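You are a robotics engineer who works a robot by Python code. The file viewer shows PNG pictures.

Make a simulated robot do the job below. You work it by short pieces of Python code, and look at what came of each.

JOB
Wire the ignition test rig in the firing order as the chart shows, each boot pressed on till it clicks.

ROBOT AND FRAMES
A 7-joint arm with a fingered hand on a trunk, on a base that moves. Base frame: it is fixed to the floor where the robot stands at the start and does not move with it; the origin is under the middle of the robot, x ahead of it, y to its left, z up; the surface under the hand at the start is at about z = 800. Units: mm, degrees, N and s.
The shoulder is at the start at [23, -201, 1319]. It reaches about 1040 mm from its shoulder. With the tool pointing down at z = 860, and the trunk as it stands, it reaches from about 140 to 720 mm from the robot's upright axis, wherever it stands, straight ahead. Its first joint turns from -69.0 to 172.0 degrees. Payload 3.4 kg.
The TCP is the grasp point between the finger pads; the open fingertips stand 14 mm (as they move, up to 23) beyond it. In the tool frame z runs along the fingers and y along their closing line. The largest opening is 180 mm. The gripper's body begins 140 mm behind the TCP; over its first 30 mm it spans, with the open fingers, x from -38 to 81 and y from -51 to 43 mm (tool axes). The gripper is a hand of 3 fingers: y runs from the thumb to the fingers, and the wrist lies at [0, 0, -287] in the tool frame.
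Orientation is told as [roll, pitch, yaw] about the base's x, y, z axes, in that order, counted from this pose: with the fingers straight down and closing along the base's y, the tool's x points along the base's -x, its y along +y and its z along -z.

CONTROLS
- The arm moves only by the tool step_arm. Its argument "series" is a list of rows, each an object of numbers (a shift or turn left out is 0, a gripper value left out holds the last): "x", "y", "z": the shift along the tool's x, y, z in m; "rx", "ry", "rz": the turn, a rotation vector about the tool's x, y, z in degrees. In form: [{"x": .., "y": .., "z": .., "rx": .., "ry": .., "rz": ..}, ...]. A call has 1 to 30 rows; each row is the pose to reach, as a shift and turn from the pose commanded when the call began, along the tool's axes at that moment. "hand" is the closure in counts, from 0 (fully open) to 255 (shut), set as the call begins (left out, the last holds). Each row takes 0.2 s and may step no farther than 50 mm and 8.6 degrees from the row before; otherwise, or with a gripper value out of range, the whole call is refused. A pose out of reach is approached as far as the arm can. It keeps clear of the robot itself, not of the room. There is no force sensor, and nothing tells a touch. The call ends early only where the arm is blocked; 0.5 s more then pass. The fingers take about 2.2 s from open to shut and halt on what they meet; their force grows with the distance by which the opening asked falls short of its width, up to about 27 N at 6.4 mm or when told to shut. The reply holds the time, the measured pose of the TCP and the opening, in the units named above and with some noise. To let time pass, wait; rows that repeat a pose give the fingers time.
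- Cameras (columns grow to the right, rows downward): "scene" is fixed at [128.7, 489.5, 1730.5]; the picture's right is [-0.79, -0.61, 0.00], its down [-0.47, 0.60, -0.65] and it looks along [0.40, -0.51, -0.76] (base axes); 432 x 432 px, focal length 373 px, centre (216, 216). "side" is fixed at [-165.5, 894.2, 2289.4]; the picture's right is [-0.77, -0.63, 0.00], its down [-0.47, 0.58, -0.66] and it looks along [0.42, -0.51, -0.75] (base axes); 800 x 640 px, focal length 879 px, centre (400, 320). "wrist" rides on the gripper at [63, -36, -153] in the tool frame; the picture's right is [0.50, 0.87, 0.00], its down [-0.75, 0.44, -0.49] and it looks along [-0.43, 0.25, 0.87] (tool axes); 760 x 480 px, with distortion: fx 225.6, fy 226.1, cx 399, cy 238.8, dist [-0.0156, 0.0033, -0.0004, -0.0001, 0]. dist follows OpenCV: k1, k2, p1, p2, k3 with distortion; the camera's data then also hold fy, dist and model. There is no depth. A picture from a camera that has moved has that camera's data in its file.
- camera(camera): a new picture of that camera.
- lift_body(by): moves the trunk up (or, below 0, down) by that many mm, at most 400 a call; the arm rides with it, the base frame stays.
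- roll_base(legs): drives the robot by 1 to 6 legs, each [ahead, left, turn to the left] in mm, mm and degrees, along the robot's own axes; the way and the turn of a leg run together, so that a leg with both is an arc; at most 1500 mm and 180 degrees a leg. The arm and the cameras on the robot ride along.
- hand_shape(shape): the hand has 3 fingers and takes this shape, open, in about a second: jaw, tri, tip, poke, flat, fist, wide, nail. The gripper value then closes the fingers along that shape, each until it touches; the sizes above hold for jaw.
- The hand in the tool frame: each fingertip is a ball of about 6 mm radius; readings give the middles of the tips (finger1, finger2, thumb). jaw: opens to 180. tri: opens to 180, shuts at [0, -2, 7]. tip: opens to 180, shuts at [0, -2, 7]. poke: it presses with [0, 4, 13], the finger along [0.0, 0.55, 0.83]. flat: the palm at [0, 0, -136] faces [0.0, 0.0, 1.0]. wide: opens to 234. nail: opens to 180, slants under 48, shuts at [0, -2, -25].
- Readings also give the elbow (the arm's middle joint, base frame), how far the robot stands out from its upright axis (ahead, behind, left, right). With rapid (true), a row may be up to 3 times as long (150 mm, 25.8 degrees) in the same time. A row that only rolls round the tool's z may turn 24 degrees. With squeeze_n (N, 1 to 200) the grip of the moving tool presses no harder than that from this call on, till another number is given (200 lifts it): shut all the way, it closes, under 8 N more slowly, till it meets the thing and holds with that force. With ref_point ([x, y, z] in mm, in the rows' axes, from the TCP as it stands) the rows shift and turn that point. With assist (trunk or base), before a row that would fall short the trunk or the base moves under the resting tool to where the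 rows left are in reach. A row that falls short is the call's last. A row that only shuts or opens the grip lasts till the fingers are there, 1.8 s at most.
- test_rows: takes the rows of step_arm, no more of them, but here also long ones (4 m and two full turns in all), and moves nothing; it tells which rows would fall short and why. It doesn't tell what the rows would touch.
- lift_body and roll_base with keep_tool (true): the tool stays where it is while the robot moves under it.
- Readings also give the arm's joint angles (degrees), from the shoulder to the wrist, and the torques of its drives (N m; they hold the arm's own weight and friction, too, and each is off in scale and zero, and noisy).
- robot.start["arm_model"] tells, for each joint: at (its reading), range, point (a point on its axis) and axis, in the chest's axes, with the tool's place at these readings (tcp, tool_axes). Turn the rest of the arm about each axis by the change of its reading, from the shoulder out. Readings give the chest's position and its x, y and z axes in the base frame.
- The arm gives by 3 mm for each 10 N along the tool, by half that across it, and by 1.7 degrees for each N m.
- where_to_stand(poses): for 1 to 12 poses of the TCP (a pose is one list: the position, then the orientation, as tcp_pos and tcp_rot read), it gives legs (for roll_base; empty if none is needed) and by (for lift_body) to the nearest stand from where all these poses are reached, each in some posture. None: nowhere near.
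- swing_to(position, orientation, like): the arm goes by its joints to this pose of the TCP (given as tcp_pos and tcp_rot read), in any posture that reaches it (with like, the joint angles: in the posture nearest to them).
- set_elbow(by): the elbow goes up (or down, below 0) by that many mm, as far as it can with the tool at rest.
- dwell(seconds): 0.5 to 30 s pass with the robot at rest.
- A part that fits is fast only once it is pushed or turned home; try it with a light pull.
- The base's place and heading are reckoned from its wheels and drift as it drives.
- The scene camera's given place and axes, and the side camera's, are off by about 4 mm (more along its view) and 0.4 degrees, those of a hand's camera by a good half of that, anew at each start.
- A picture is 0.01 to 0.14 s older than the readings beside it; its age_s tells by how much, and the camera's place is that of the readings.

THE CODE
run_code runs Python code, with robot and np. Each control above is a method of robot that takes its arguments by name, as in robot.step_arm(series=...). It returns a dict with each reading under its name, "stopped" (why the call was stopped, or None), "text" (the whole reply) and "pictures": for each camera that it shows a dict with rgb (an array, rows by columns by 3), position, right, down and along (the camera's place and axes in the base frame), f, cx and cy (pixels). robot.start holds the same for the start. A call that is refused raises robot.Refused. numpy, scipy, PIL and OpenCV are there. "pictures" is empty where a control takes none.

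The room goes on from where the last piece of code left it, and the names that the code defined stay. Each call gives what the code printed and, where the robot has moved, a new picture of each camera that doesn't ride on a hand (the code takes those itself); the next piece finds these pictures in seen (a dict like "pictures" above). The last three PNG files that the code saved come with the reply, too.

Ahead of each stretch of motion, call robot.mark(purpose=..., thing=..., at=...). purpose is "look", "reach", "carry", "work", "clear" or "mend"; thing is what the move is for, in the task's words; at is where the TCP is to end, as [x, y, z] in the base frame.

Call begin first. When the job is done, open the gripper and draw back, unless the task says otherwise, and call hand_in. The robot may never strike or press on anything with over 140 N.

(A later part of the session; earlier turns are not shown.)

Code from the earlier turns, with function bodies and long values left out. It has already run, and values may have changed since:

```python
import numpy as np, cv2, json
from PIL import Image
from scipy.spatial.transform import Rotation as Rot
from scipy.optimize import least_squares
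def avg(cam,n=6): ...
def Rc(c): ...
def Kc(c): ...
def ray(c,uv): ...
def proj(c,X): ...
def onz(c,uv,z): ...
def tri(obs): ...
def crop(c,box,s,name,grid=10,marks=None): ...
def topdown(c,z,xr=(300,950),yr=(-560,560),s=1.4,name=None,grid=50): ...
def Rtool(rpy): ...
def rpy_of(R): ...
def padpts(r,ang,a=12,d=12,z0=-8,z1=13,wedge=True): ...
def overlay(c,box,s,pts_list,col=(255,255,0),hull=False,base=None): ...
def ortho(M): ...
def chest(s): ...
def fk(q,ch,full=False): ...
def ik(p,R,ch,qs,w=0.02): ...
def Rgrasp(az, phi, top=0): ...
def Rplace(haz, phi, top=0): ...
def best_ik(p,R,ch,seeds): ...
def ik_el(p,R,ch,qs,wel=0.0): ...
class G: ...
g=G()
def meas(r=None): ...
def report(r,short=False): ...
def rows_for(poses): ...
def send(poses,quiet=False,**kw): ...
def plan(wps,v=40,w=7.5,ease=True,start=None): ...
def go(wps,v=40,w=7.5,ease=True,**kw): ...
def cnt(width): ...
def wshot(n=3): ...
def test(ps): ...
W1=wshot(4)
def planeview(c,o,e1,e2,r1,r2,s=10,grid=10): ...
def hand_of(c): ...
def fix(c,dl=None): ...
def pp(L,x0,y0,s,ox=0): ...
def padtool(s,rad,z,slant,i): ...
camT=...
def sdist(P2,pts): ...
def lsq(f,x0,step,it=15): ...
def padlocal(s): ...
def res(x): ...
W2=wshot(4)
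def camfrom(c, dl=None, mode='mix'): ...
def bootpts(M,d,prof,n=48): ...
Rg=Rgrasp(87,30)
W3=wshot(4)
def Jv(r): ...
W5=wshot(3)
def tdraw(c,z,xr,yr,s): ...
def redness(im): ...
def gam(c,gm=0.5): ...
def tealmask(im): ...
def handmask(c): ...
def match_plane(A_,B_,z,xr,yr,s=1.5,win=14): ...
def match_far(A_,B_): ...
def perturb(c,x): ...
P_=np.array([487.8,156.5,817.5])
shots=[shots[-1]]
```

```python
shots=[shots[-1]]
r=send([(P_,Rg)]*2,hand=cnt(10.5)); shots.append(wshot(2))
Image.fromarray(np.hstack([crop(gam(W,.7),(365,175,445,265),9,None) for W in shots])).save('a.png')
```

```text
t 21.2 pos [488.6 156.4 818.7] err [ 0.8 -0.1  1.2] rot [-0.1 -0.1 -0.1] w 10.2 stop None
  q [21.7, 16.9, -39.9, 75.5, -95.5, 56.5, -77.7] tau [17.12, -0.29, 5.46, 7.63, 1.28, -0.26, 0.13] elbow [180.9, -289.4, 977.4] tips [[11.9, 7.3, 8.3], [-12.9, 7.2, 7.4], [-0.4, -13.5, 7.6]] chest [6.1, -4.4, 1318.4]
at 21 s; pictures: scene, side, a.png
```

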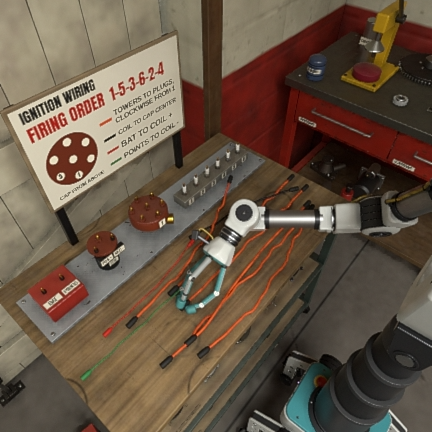

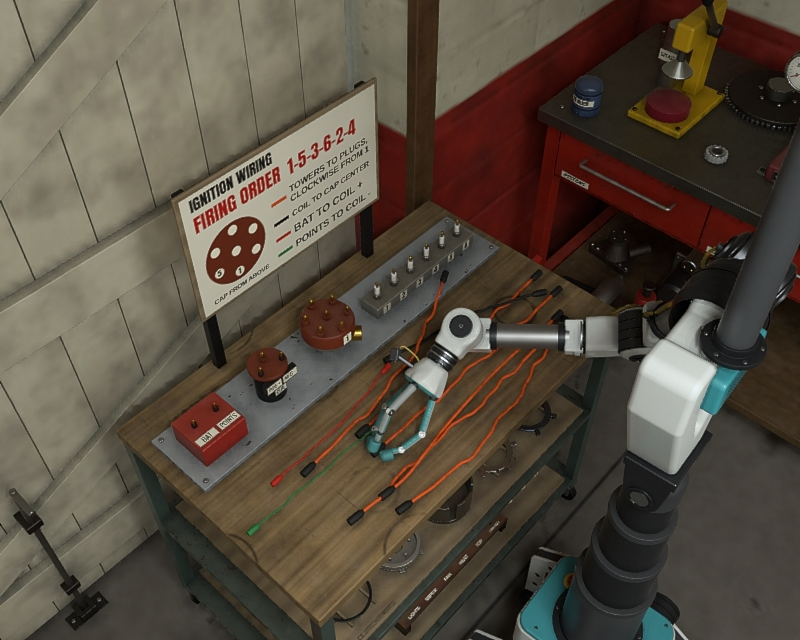

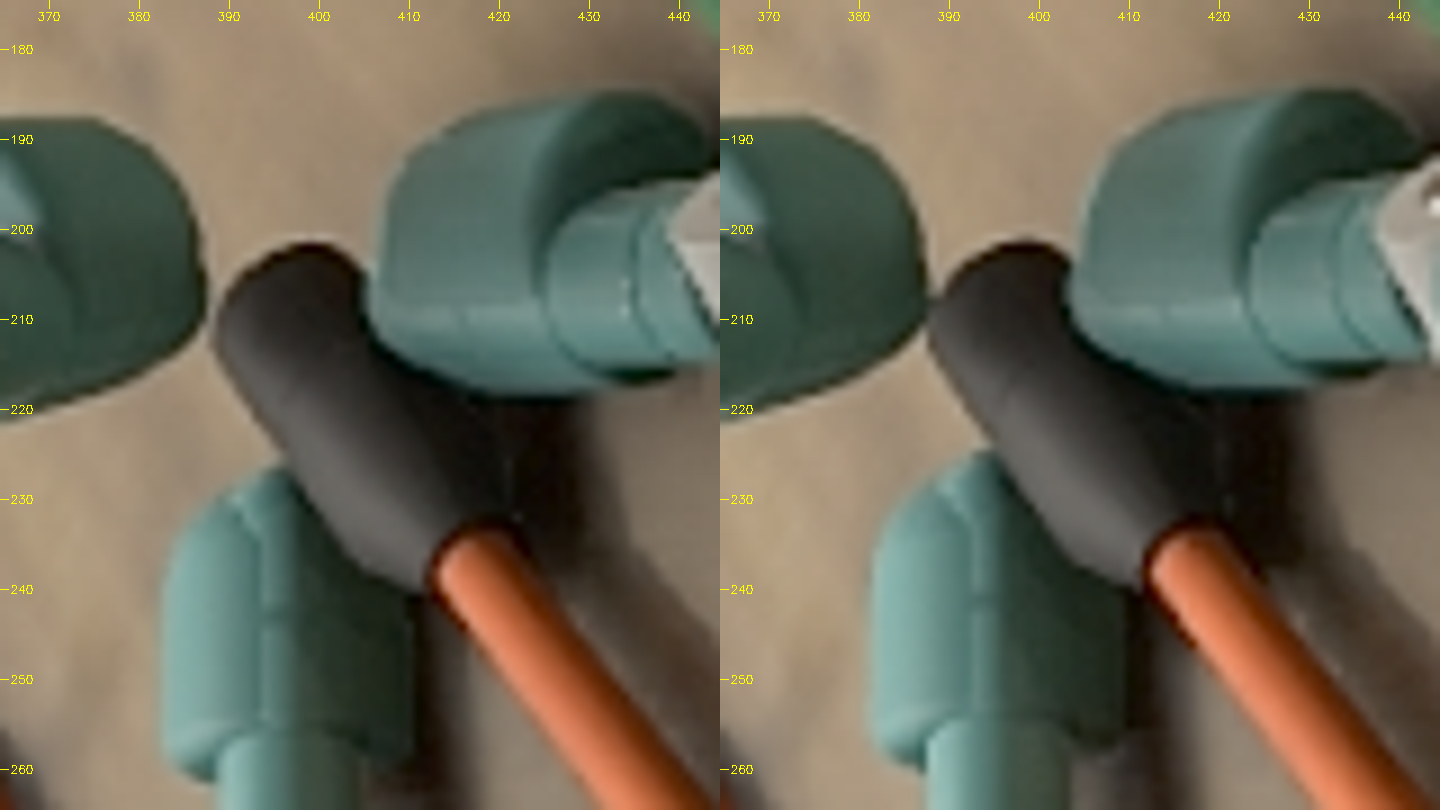

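```python
shots=[shots[-1]]
robot.mark(purpose='carry',thing='left boot of the middle orange lead',at=[488,150,845])
r=go([(P_+[0,-5,27],Rg)],v=9,ease=False); shots.append(wshot(3)); S8=avg('side',4)
Image.fromarray(np.hstack([crop(gam(W,.7),(365,175,455,275),7,None) for W in shots]+[crop(gam(S8,.7),(355,395,425,465),10,None)])).save('a.png')
```

```text
t 22.6 pos [488.8 151.5 844.5] err [1. 0. 0.] rot [-0.1  0.   0. ] w 11.2 stop None
  q [22.2, 18.2, -38.9, 79.8, -96.8, 58.2, -73.5] tau [17.97, -0.25, 5.7, 7.34, 1.49, -0.28, 0.03] elbow [183.1, -302.2, 982.5] tips [[11.9, 6.0, 8.4], [-12.8, 6.2, 7.8], [-0.1, -10.4, 7.1]] chest [6.2, -4.3, 1318.0]
at 24 s; pictures: scene, side, a.png
```

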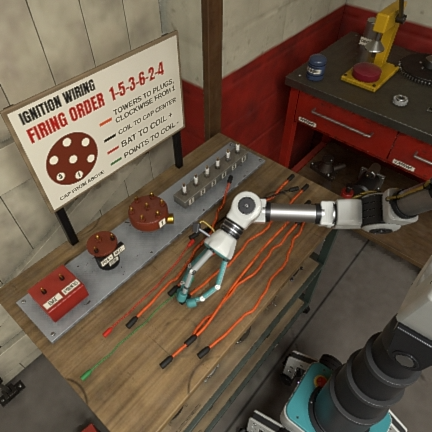

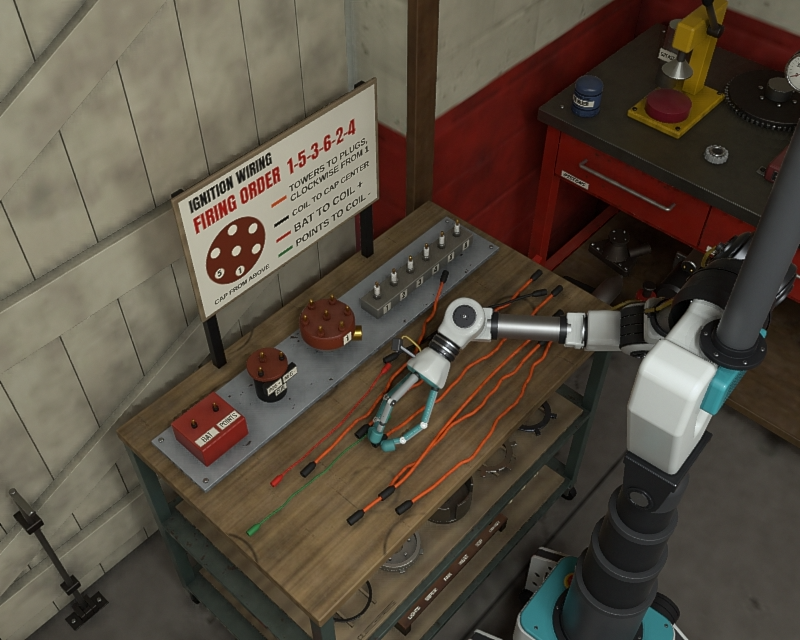

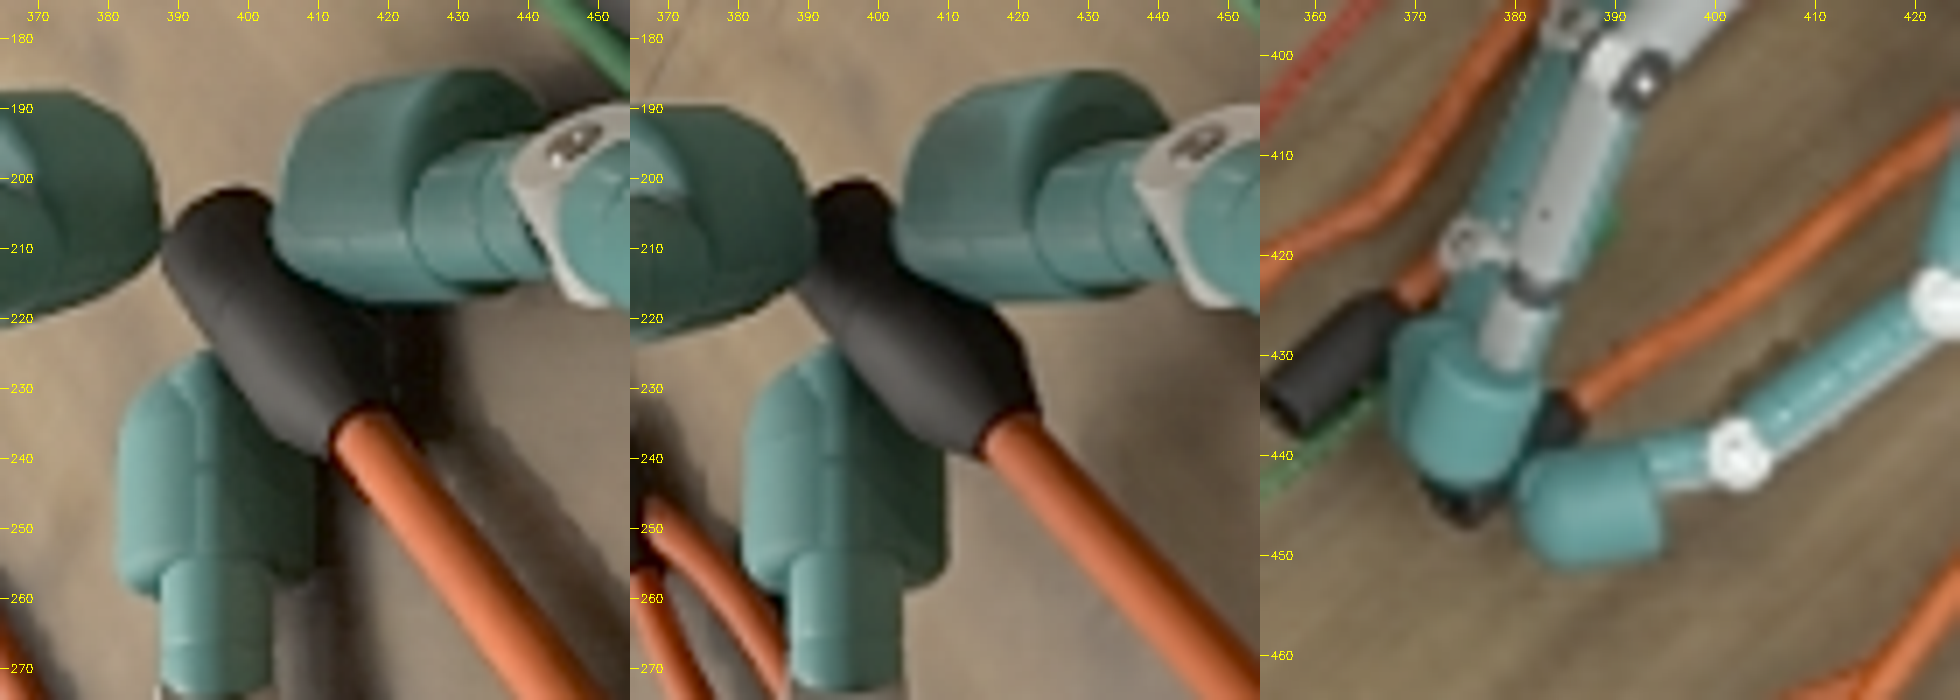

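```python
g.dl=np.array([1.8,1.2,3.0,-0.15,-0.1,0.25])
def toolcam(W):
    c=fix(camT); c['rgb']=W['rgb']; return c
def cable_edges(W,J0,dir0,L=45):
    # sub-pixel edges of the lead across lines near the junction
    im=W['rgb'].astype(np.float32); d=np.array(dir0,float); d/=np.linalg.norm(d); n=np.array([-d[1],d[0]]); out=[]
    for s in np.arange(7,L,3.):
        t=np.arange(-14,14,.1); Pn=(np.array(J0)+d*s+t[:,None]*n).astype(np.float32)
        v=cv2.remap(im,Pn[:,0][None],Pn[:,1][None],cv2.INTER_LINEAR)[0]; a=(v[:,0]-v[:,1]*1.25)
        k=np.argmax(a); gr=np.gradient(cv2.GaussianBlur(a[None],(0,0),5)[0]); i=np.argmax(gr[:k]); j=k+np.argmin(gr[k:]); out.append((Pn[i],Pn[j]))
    return np.array(out)
W8=shots[-1]; c=toolcam(W8)
Image.fromarray(crop(gam(W8,.6),(375,190,455,270),14,None)).save('a.png')
E=cable_edges(W8,(418.5,236.5),(1,1.03)); print(np.linalg.norm(E[:,0]-E[:,1],axis=1).round(1),E.mean(1).round(1))
```

```text
[9.2 9.2 9.2 9.3 9.2 9.4 9.5 9.3 9.5 9.5 9.6 9.7 9.6] [[423.1 241.8]
 [425.1 244. ]
 [427.1 246.2]
 [429.1 248.5]
 [431.1 250.8]
 [433.2 252.9]
 [435.2 255.2]
 [437.3 257.3]
 [439.3 259.5]
 [441.2 261.8]
 [443.3 264. ]
 [445.4 266.1]
 [447.3 268.5]]
at 24 s; pictures: a.png
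```

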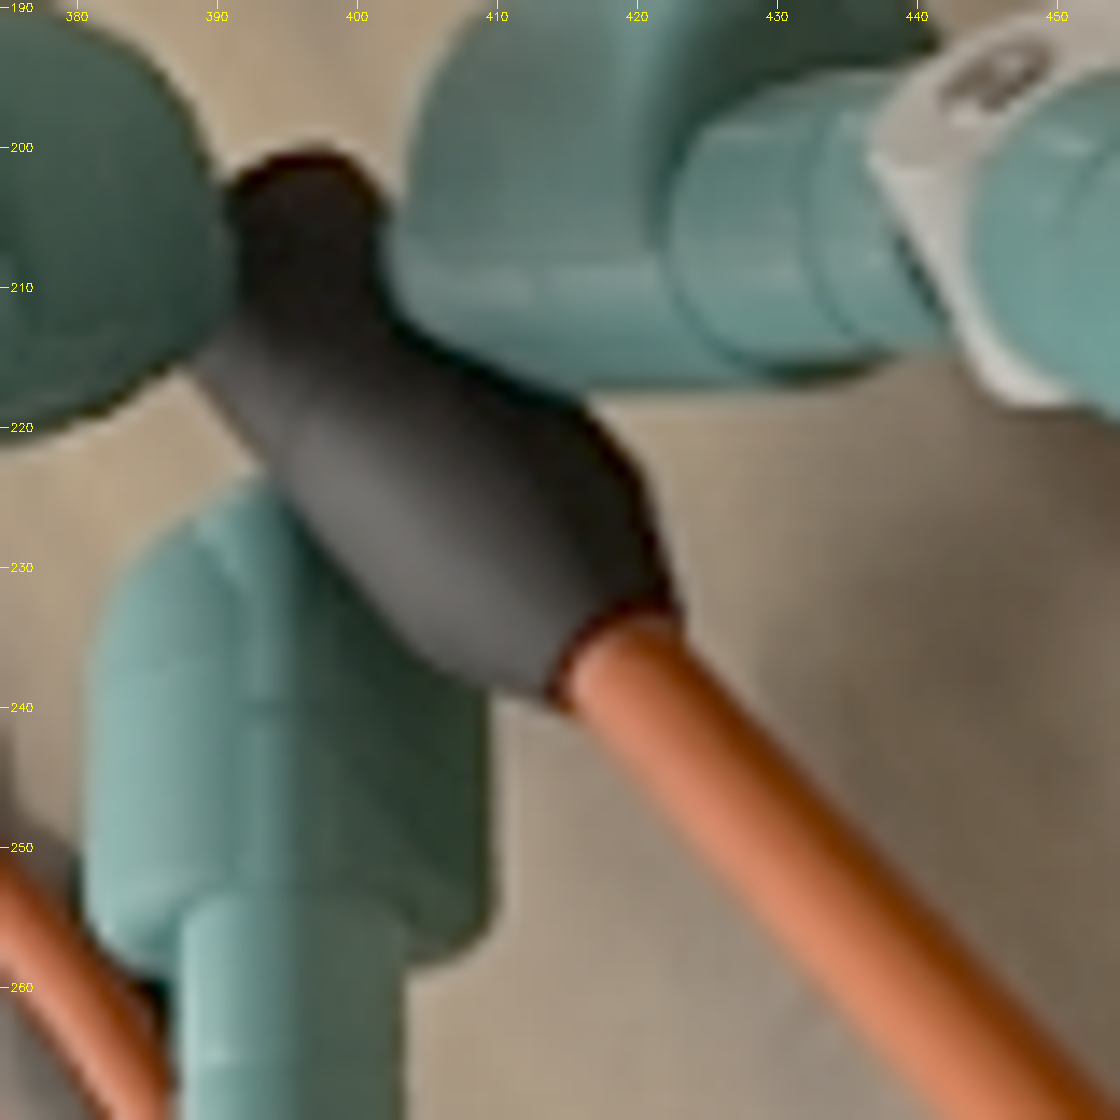

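```python
pts=pp([(232,180),(265,155),(310,146),(350,155),(380,190),(190,368),(255,465),(330,560),(405,650),(480,688),(548,708),(590,398),(640,462),(660,530),(682,612)],375,190,14)
def dirt(a,b): # pitch a (mouth toward -y), yaw b (toward +x)
    a,b=np.radians(a),np.radians(b); return np.array([np.sin(b),-np.sin(a)*np.cos(b),np.cos(a)*np.cos(b)])
for fixR in(8.0,None):
    def f(x):
        R_=fixR or x[8]; M=x[:3]; d=dirt(x[3],x[4]); B=bootpts(M,d,[(0,R_-.4),(.6,R_),(x[6],R_),(x[5],x[7])])
        a=proj(c,M-d*x[5]); b=proj(c,M-d*(x[5]+15)); u=(b-a)/np.linalg.norm(b-a); n=np.array([-u[1],u[0]])
        return np.r_[sdist(proj(c,B),pts),(a-[418.5,236.6])*.7,(E.mean(1)[:4]-a)@n,x[4]*.15,(0 if fixR else ((M-d*15)[0]+.4)*3),x[8]*1e-3*(fixR is not None)]
    x,r_=lsq(f,np.array([0,0,20,33,0,35.5,26,4.6,8.]),np.array([.1,.1,.1,.3,.3,.1,.1,.05,.05]),30); print(x.round(2),np.abs(r_).max().round(2))
    M=x[:3]; d=dirt(x[3],x[4])
    for t_ in g.last['fingertips']:
        v=np.array(t_)-M; s=-v@d; print('  s',s.round(1),'dist',np.linalg.norm(v+s*d).round(1),(v+s*d).round(1))
```

```text
[-0.85 -2.33 22.21 34.32 -1.25 36.95 28.16  4.11  7.83] 0.63
  s 16.4 dist 12.4 [12.4 -0.9 -0.3]
  s 16.5 dist 12.4 [-12.3  -0.7  -0.8]
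  s 7.9 dist 15.2 [  0.6 -12.5  -8.6]
[-0.73 -2.39 21.88 34.31 -1.25 36.89 28.11  4.1   7.99] 0.63
  s 16.1 dist 12.3 [12.3 -0.7 -0.2]
  s 16.2 dist 12.5 [-12.4  -0.5  -0.7]
  s 7.7 dist 15.0 [  0.5 -12.4  -8.4]
at 24 s; pictures: none, as the robot has not moved
```

```python
BIG=[(0,7.6),(.6,8),(28.1,8),(36.9,4.15)]
shots=[shots[-1]]
r=send([(g.p,g.R)]*4,hand=cnt(7)); shots.append(wshot(3))
Image.fromarray(np.hstack([crop(gam(W,.7),(365,175,455,275),9,None) for W in shots])).save('a.png')
```

```text
t 25.6 pos [489.  151.4 844.5] err [ 1.2 -0.1  0. ] rot [-0.1  0.   0. ] w 8.3 stop None
  q [22.2, 18.2, -38.9, 79.8, -96.8, 58.2, -73.5] tau [17.47, -0.15, 5.54, 7.47, 1.43, -0.31, 0.07] elbow [183.1, -302.2, 982.5] tips [[8.4, 2.6, 5.8], [-9.1, 1.0, 5.2], [-0.1, -3.0, 3.2]] chest [6.2, -4.5, 1318.0]
at 26 s; pictures: scene, side, a.png
```

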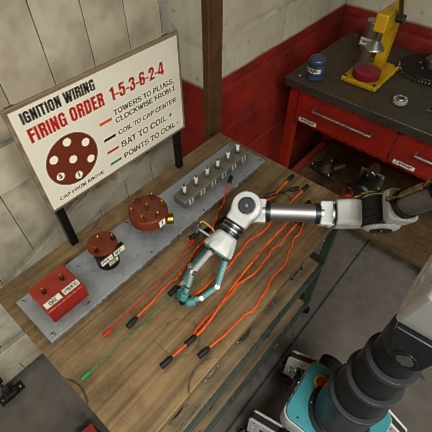

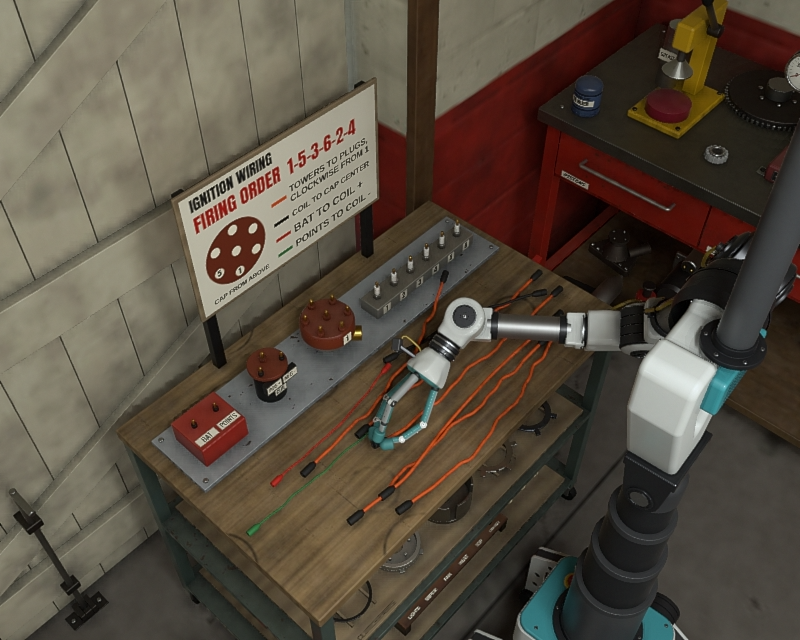

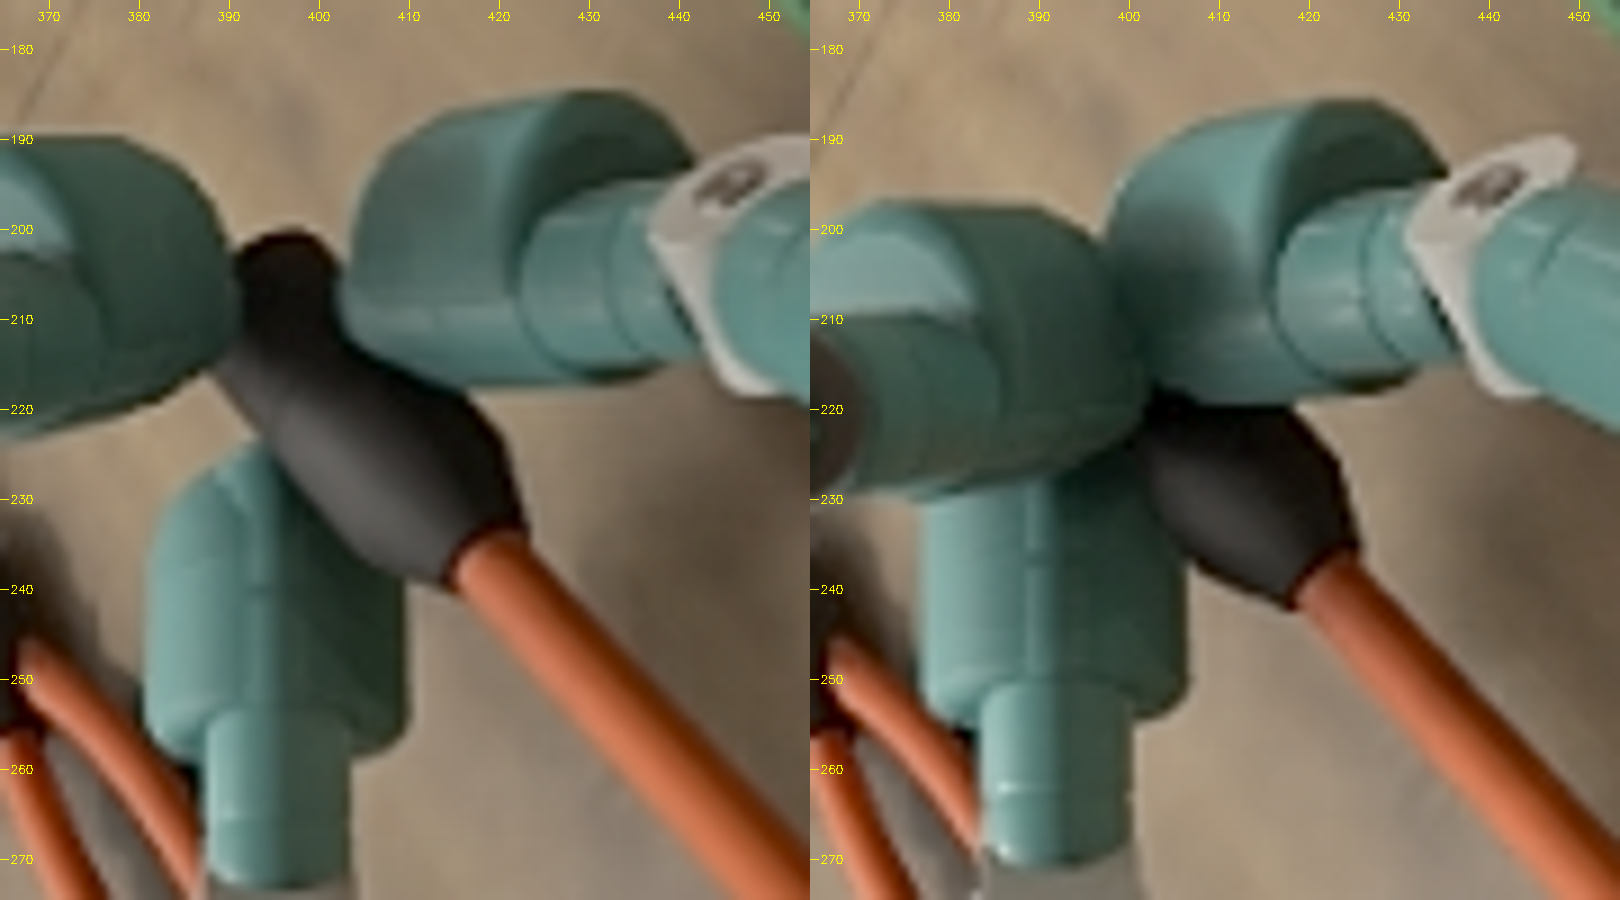

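```python
W9=shots[-1]; c=toolcam(W9); S9=avg('side',6); C9=avg('scene',6)
E=cable_edges(W9,(422,239),(1,1.08))
pts=pp([(1298,410),(1335,460),(1350,510),(1360,550),(1297,612),(1240,590),(1190,558),(1165,520)],365,175,9,810)
def f(x):
    M=x[:3]; d=dirt(x[3],x[4]); B=bootpts(M,d,BIG)
    a=proj(c,M-d*36.9); b=proj(c,M-d*52); u=(b-a)/np.linalg.norm(b-a); n=np.array([-u[1],u[0]])
    return np.r_[sdist(proj(c,B),pts),(E.mean(1)[:4]-a)@n,x[4]*.3,((M-d*15)[0]+.4)*3]
x,r_=lsq(f,np.array([0,0,20,33,0.]),np.array([.1,.1,.1,.3,.3]),30); print(x.round(2),np.abs(r_).max().round(2))
M=x[:3]; d=dirt(x[3],x[4])
for t_ in g.last['fingertips']:
    v=np.array(t_)-M; s=-v@d; print('  s',s.round(1),'dist',np.linalg.norm(v+s*d).round(1),(v+s*d).round(1))
Image.fromarray(np.hstack([overlay(gam(c,.7),(375,195,445,265),10,[bootpts(M,d,BIG)],hull=True),crop(gam(S9,.7),(355,405,405,455),14,None)])).save('a.png')
```

```text
[-0.16 -0.97 22.85 37.44  1.1 ] 1.05
  s 15.5 dist 11.6 [ 8.9 -5.9 -4.7]
  s 15.4 dist 12.6 [-8.6 -7.4 -5.4]
  s 14.4 dist 13.6 [  0.3 -10.8  -8.2]
at 26 s; pictures: a.png
```

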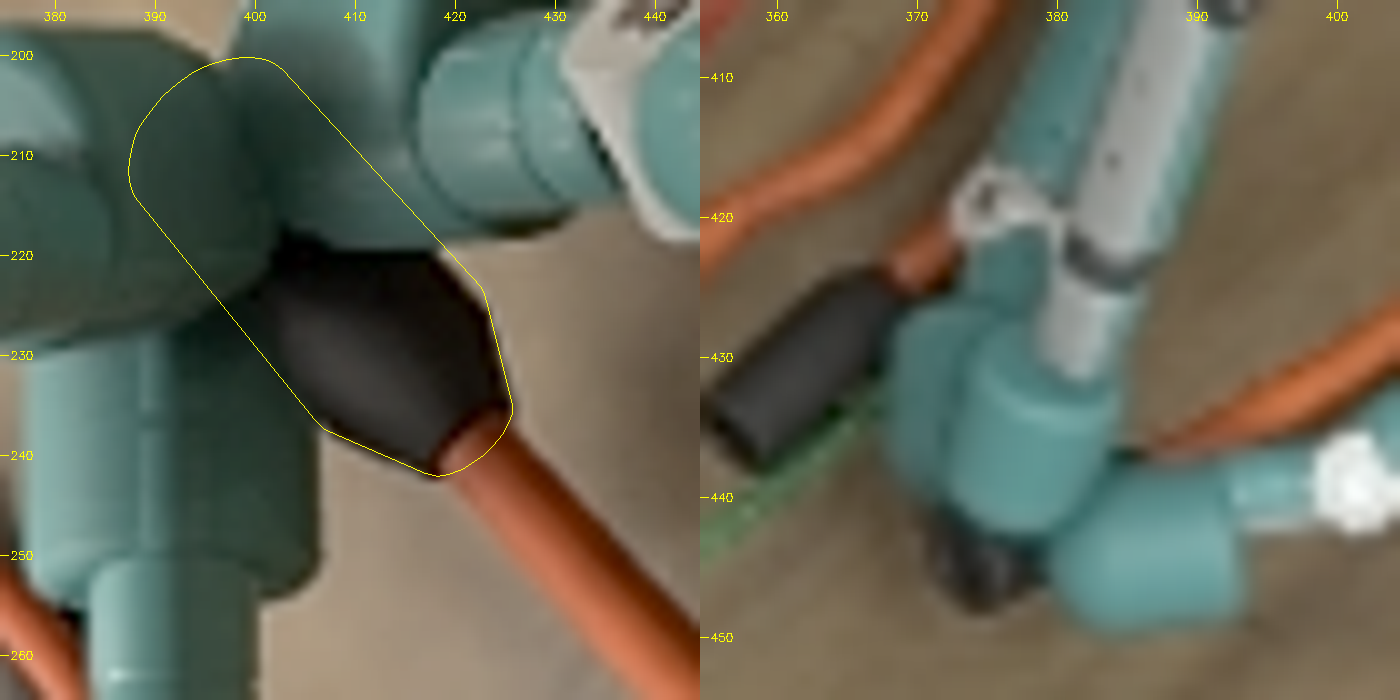

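```python
robot.mark(purpose='mend',thing='left boot of the middle orange lead',at=[488,157,818])
go([(np.array([487.8,156.5,822.]),Rg)],v=12,ease=False,quiet=True)
send([(g.p,g.R)],hand=cnt(28),quiet=True)
go([(np.array([487,140,880.]),Rg)],v=30,ease=False,quiet=True)
r=robot.hand_shape(shape='tri'); g.last=r; report(r)
Wa=wshot(2)
go([(np.array([487,140,872.]),Rg)]*1,hand=cnt(26),quiet=True); send([(g.p,g.R)],hand=cnt(26))
W10=wshot(3); c=camfrom(W10)
Image.fromarray(np.hstack([crop(gam(Wa,.7),(380,170,480,280),8,None),crop(gam(W10,.7),(380,170,480,280),8,None)])).save('a.png')
```

```text
t 29.9 pos [487.1 139.8 879.9] err [ 0.1 -0.2 -0.1] rot [-0.1 -0.1 -0.1] w 178.6 stop None
  q [23.5, 21.0, -38.9, 85.1, -96.5, 59.6, -68.4] tau [17.54, 0.32, 6.05, 7.3, 1.37, -0.35, 0.08] elbow [189.0, -319.6, 992.6] tips [[83.7, 47.8, 7.5], [-82.2, 48.1, 7.4], [-0.5, -94.8, 7.2]] chest [6.2, -4.6, 1318.0]
t 31.5 pos [487.9 140.1 871.9] err [ 0.9  0.1 -0.1] rot [-0.1 -0.1 -0.1] w 70.2 stop None
  q [23.2, 20.7, -39.0, 84.1, -96.3, 59.2, -69.5] tau [17.69, 1.42, 5.88, 7.37, 1.38, -0.34, 0.06] elbow [187.3, -317.4, 991.6] tips [[40.1, 23.2, 8.0], [-38.4, 22.1, 8.4], [-1.0, -38.4, 6.1]] chest [6.2, -4.6, 1318.0]
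at 32 s; pictures: scene, side, a.png
```

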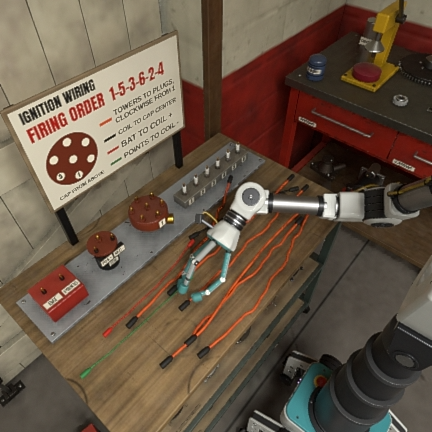

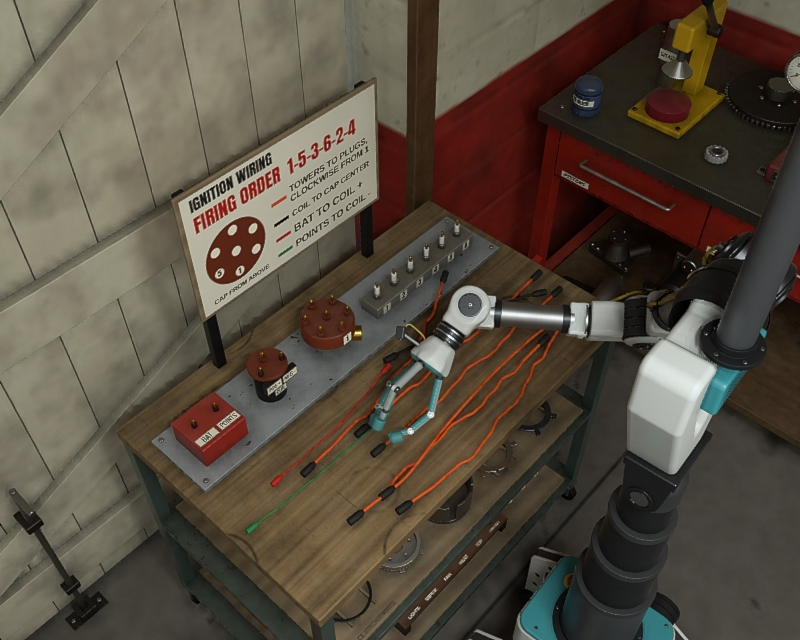

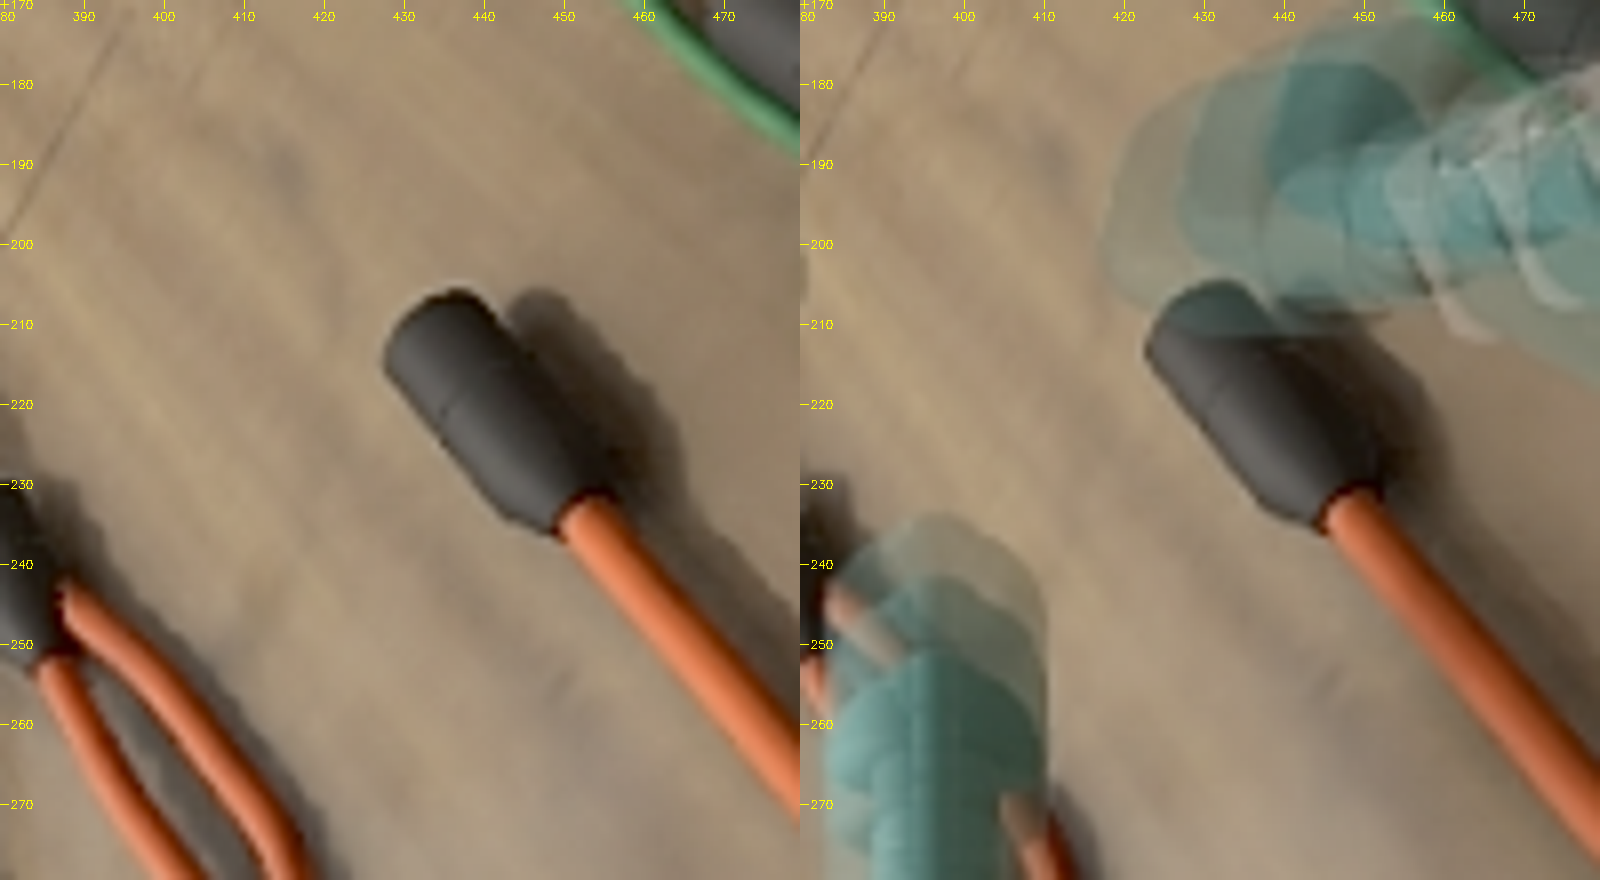

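```python
ZT=798.5
c=camfrom(Wa); J=onz(c,(452.0,233.6),ZT+8); print(J)
E=cable_edges(Wa,(452,233.6),(1,1.15),25); J2=onz(c,E.mean(1)[-1],ZT+7.3); az=np.degrees(np.arctan2(*(J-J2)[1::-1])); print(J2,az)
def grasp_pose(J,az,phi,L=36.9,s=17,top=0,rad=15):
    m=np.array([np.cos(np.radians(az)),np.sin(np.radians(az)),0]); ahead=7.5*np.cos(np.radians(phi))-rad/2*np.sin(np.radians(phi))
    return J+m*(L-s-ahead),Rgrasp(az,phi,top)
pg,Rg=grasp_pose(J,87,40); print(pg)
go([(np.r_[pg[:2]-[0,6],845],Rg),(np.r_[pg[:2],822],Rg)],v=20,quiet=False)
tau0=np.array(g.last['joint torques'])
for z in(819.5,817.5,816):
    r=send([(np.r_[pg[:2],z],Rg)],quiet=True); report(r)
    dt=np.array(r['joint torques'])-tau0; print(dt.round(2))
    if abs(dt[4])>0.25: break
W6=wshot(2); crop(gam(W6,.7),(360,175,460,280),8,'a.png')
```

```text
[485.38475116 142.92398274 806.5       ]
[482.72423519 120.65757393 805.8       ] 83.18628099301414
[486.37785596 161.87355113 806.5       ]
t 33.5 pos [486.6 161.9 822.5] err [0.2 0.  0.5] rot [ 0.1  0.2 -0. ] w 26.1 stop None
  q [27.1, 17.6, -44.2, 80.4, -107.2, 59.9, -61.8] tau [18.56, -1.93, 5.88, 7.04, 1.44, -0.43, 0.05] elbow [210.1, -296.6, 996.6] tips [[16.5, 10.5, 8.3], [-17.0, 10.8, 8.3], [0.0, -19.9, 7.3]] chest [6.3, -4.2, 1318.2]
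t 34.1 pos [486.9 162.1 818.6] err [ 0.5  0.2 -0.9] rot [ 0.1  0.2 -0.1] w 26.1 stop None
  q [27.1, 17.5, -44.3, 80.1, -107.1, 59.8, -62.1] tau [17.91, -2.02, 5.84, 7.13, 1.45, -0.39, 0.05] elbow [210.2, -293.3, 995.4] tips [[16.5, 10.5, 8.3], [-17.0, 10.8, 8.3], [0.0, -19.9, 7.3]] chest [6.4, -4.2, 1318.2]
[-0.65 -0.09 -0.04  0.09  0.01  0.04  0.  ]
t 34.5 pos [488.2 161.  819.5] err [ 1.8 -0.9  2. ] rot [ 0.1  0.2 -0.1] w 26.0 stop None
  q [27.0, 17.5, -44.2, 79.9, -107.0, 59.7, -62.4] tau [17.11, -1.43, 5.65, 6.65, 1.1, -0.31, 0.04] elbow [210.2, -293.3, 995.4] tips [[15.1, 9.5, 7.2], [-15.9, 8.6, 6.8], [0.0, -19.9, 7.3]] chest [6.1, -4.4, 1318.2]
[-1.45  0.5  -0.23 -0.39 -0.34  0.12 -0.01]
at 34 s; pictures: scene, side, a.png
```

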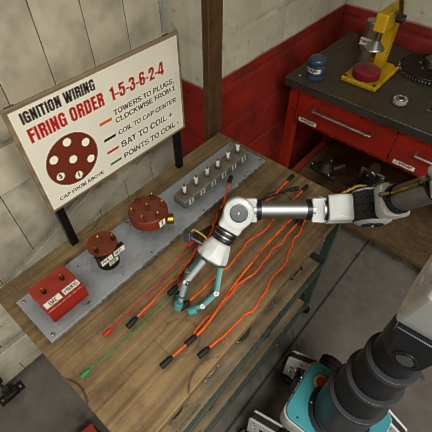

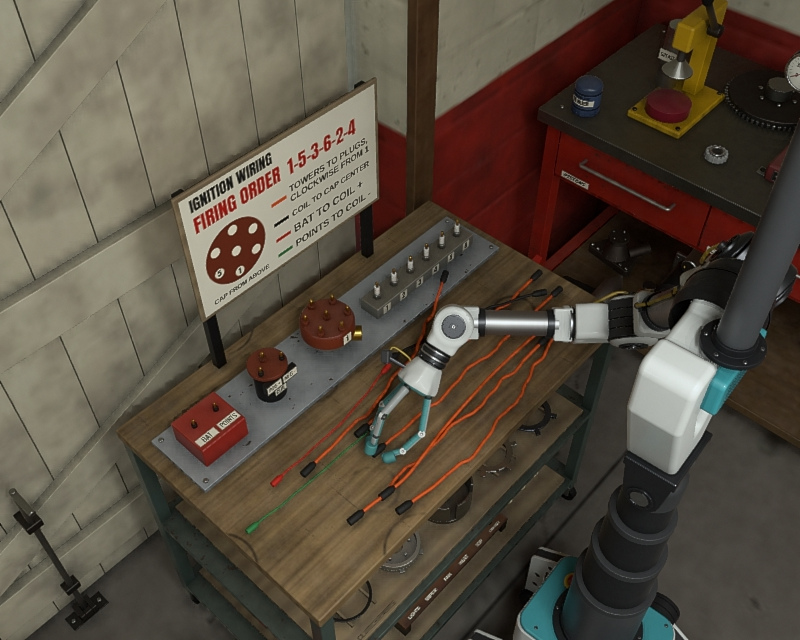

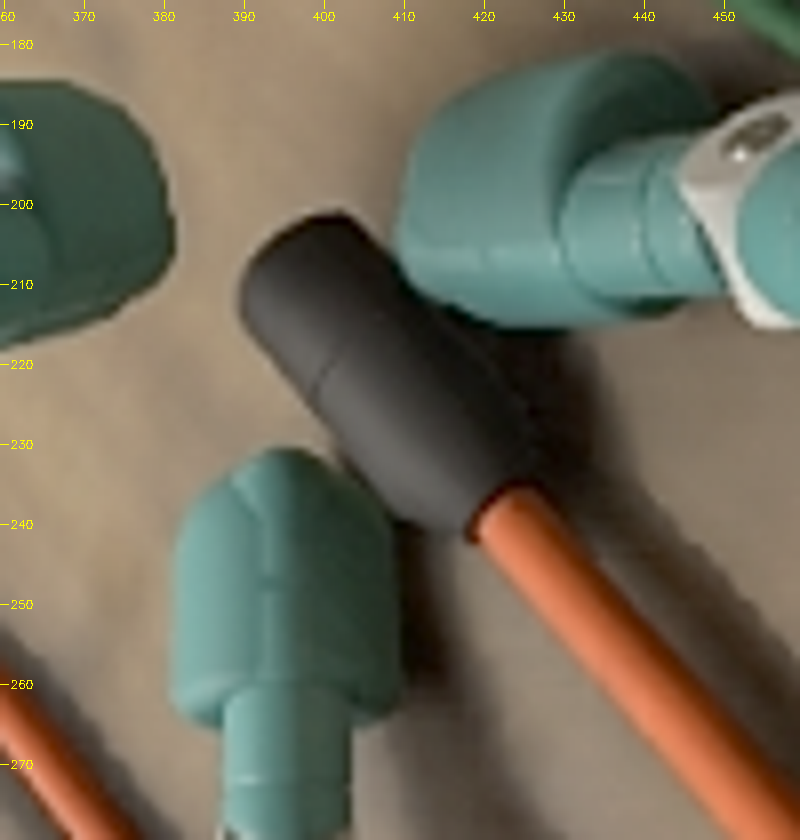

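```python
P_=np.r_[pg[:2],816.8]
shots=[]
r=send([(P_,Rg)]*8,hand=255,squeeze_n=5); shots.append(wshot(1)); shots.append(wshot(2))
Image.fromarray(np.hstack([crop(gam(W,.7),(365,175,455,275),9,None) for W in shots])).save('a.png')
```

```text
t 36.8 pos [486.  162.6 817.5] err [-0.4  0.7  0.7] rot [ 0.3  0.2 -0.1] w 9.9 stop None
  q [26.9, 17.5, -44.3, 79.9, -107.0, 59.5, -62.5] tau [17.78, 0.48, 5.72, 6.72, 0.96, -0.29, 0.07] elbow [210.8, -294.9, 994.4] tips [[10.2, 5.1, 6.9], [-11.5, 6.7, 6.9], [0.4, -8.6, 6.3]] chest [6.1, -4.2, 1318.2]
at 37 s; pictures: scene, side, a.png
```

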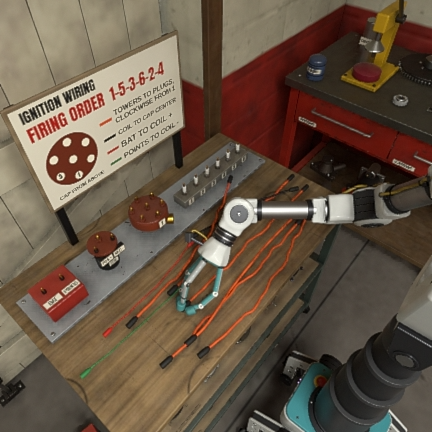

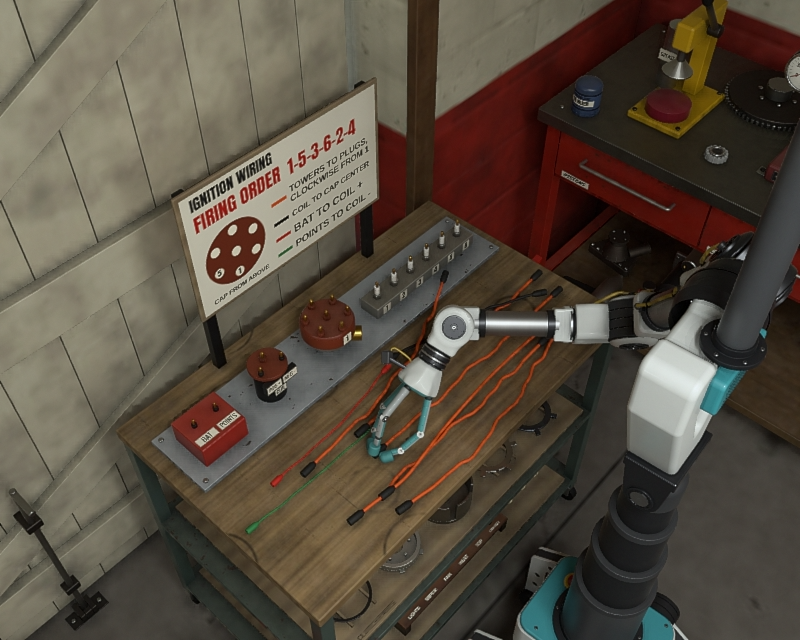

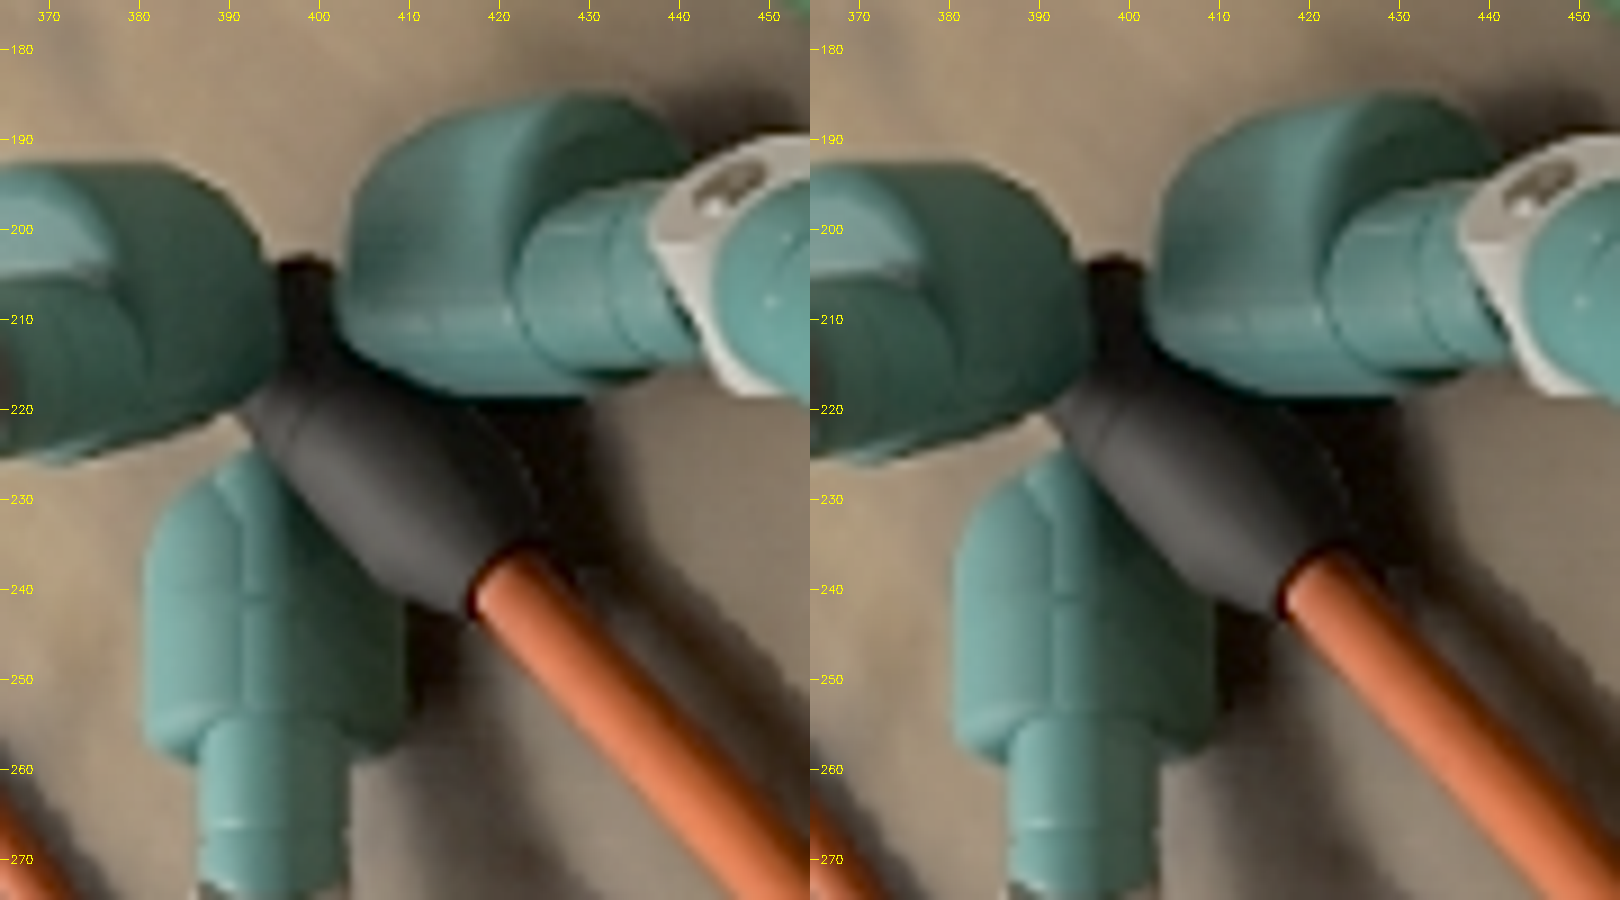

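```python
robot.mark(purpose='carry',thing='left boot of the middle orange lead',at=[486,150,850])
shots=[shots[-1]]
r=go([(P_+[0,-8,35],Rg)],v=9,ease=False); shots.append(wshot(3)); S8=avg('side',4)
Image.fromarray(np.hstack([crop(gam(W,.7),(365,175,455,275),7,None) for W in shots]+[crop(gam(S8,.7),(355,395,425,465),10,None)])).save('a.png')
```

```text
t 38.2 pos [486.9 153.8 852.2] err [ 0.5 -0.1  0.4] rot [ 0.   0.2 -0.2] w 10.0 stop None
  q [28.6, 19.4, -44.0, 84.6, -107.0, 62.0, -57.9] tau [19.53, -1.38, 6.23, 7.03, 1.58, -0.39, 0.02] elbow [216.7, -308.1, 1005.2] tips [[10.2, 5.1, 6.9], [-11.5, 6.7, 6.9], [0.0, -7.3, 6.3]] chest [6.4, -4.3, 1318.2]
at 38 s; pictures: scene, side, a.png
```

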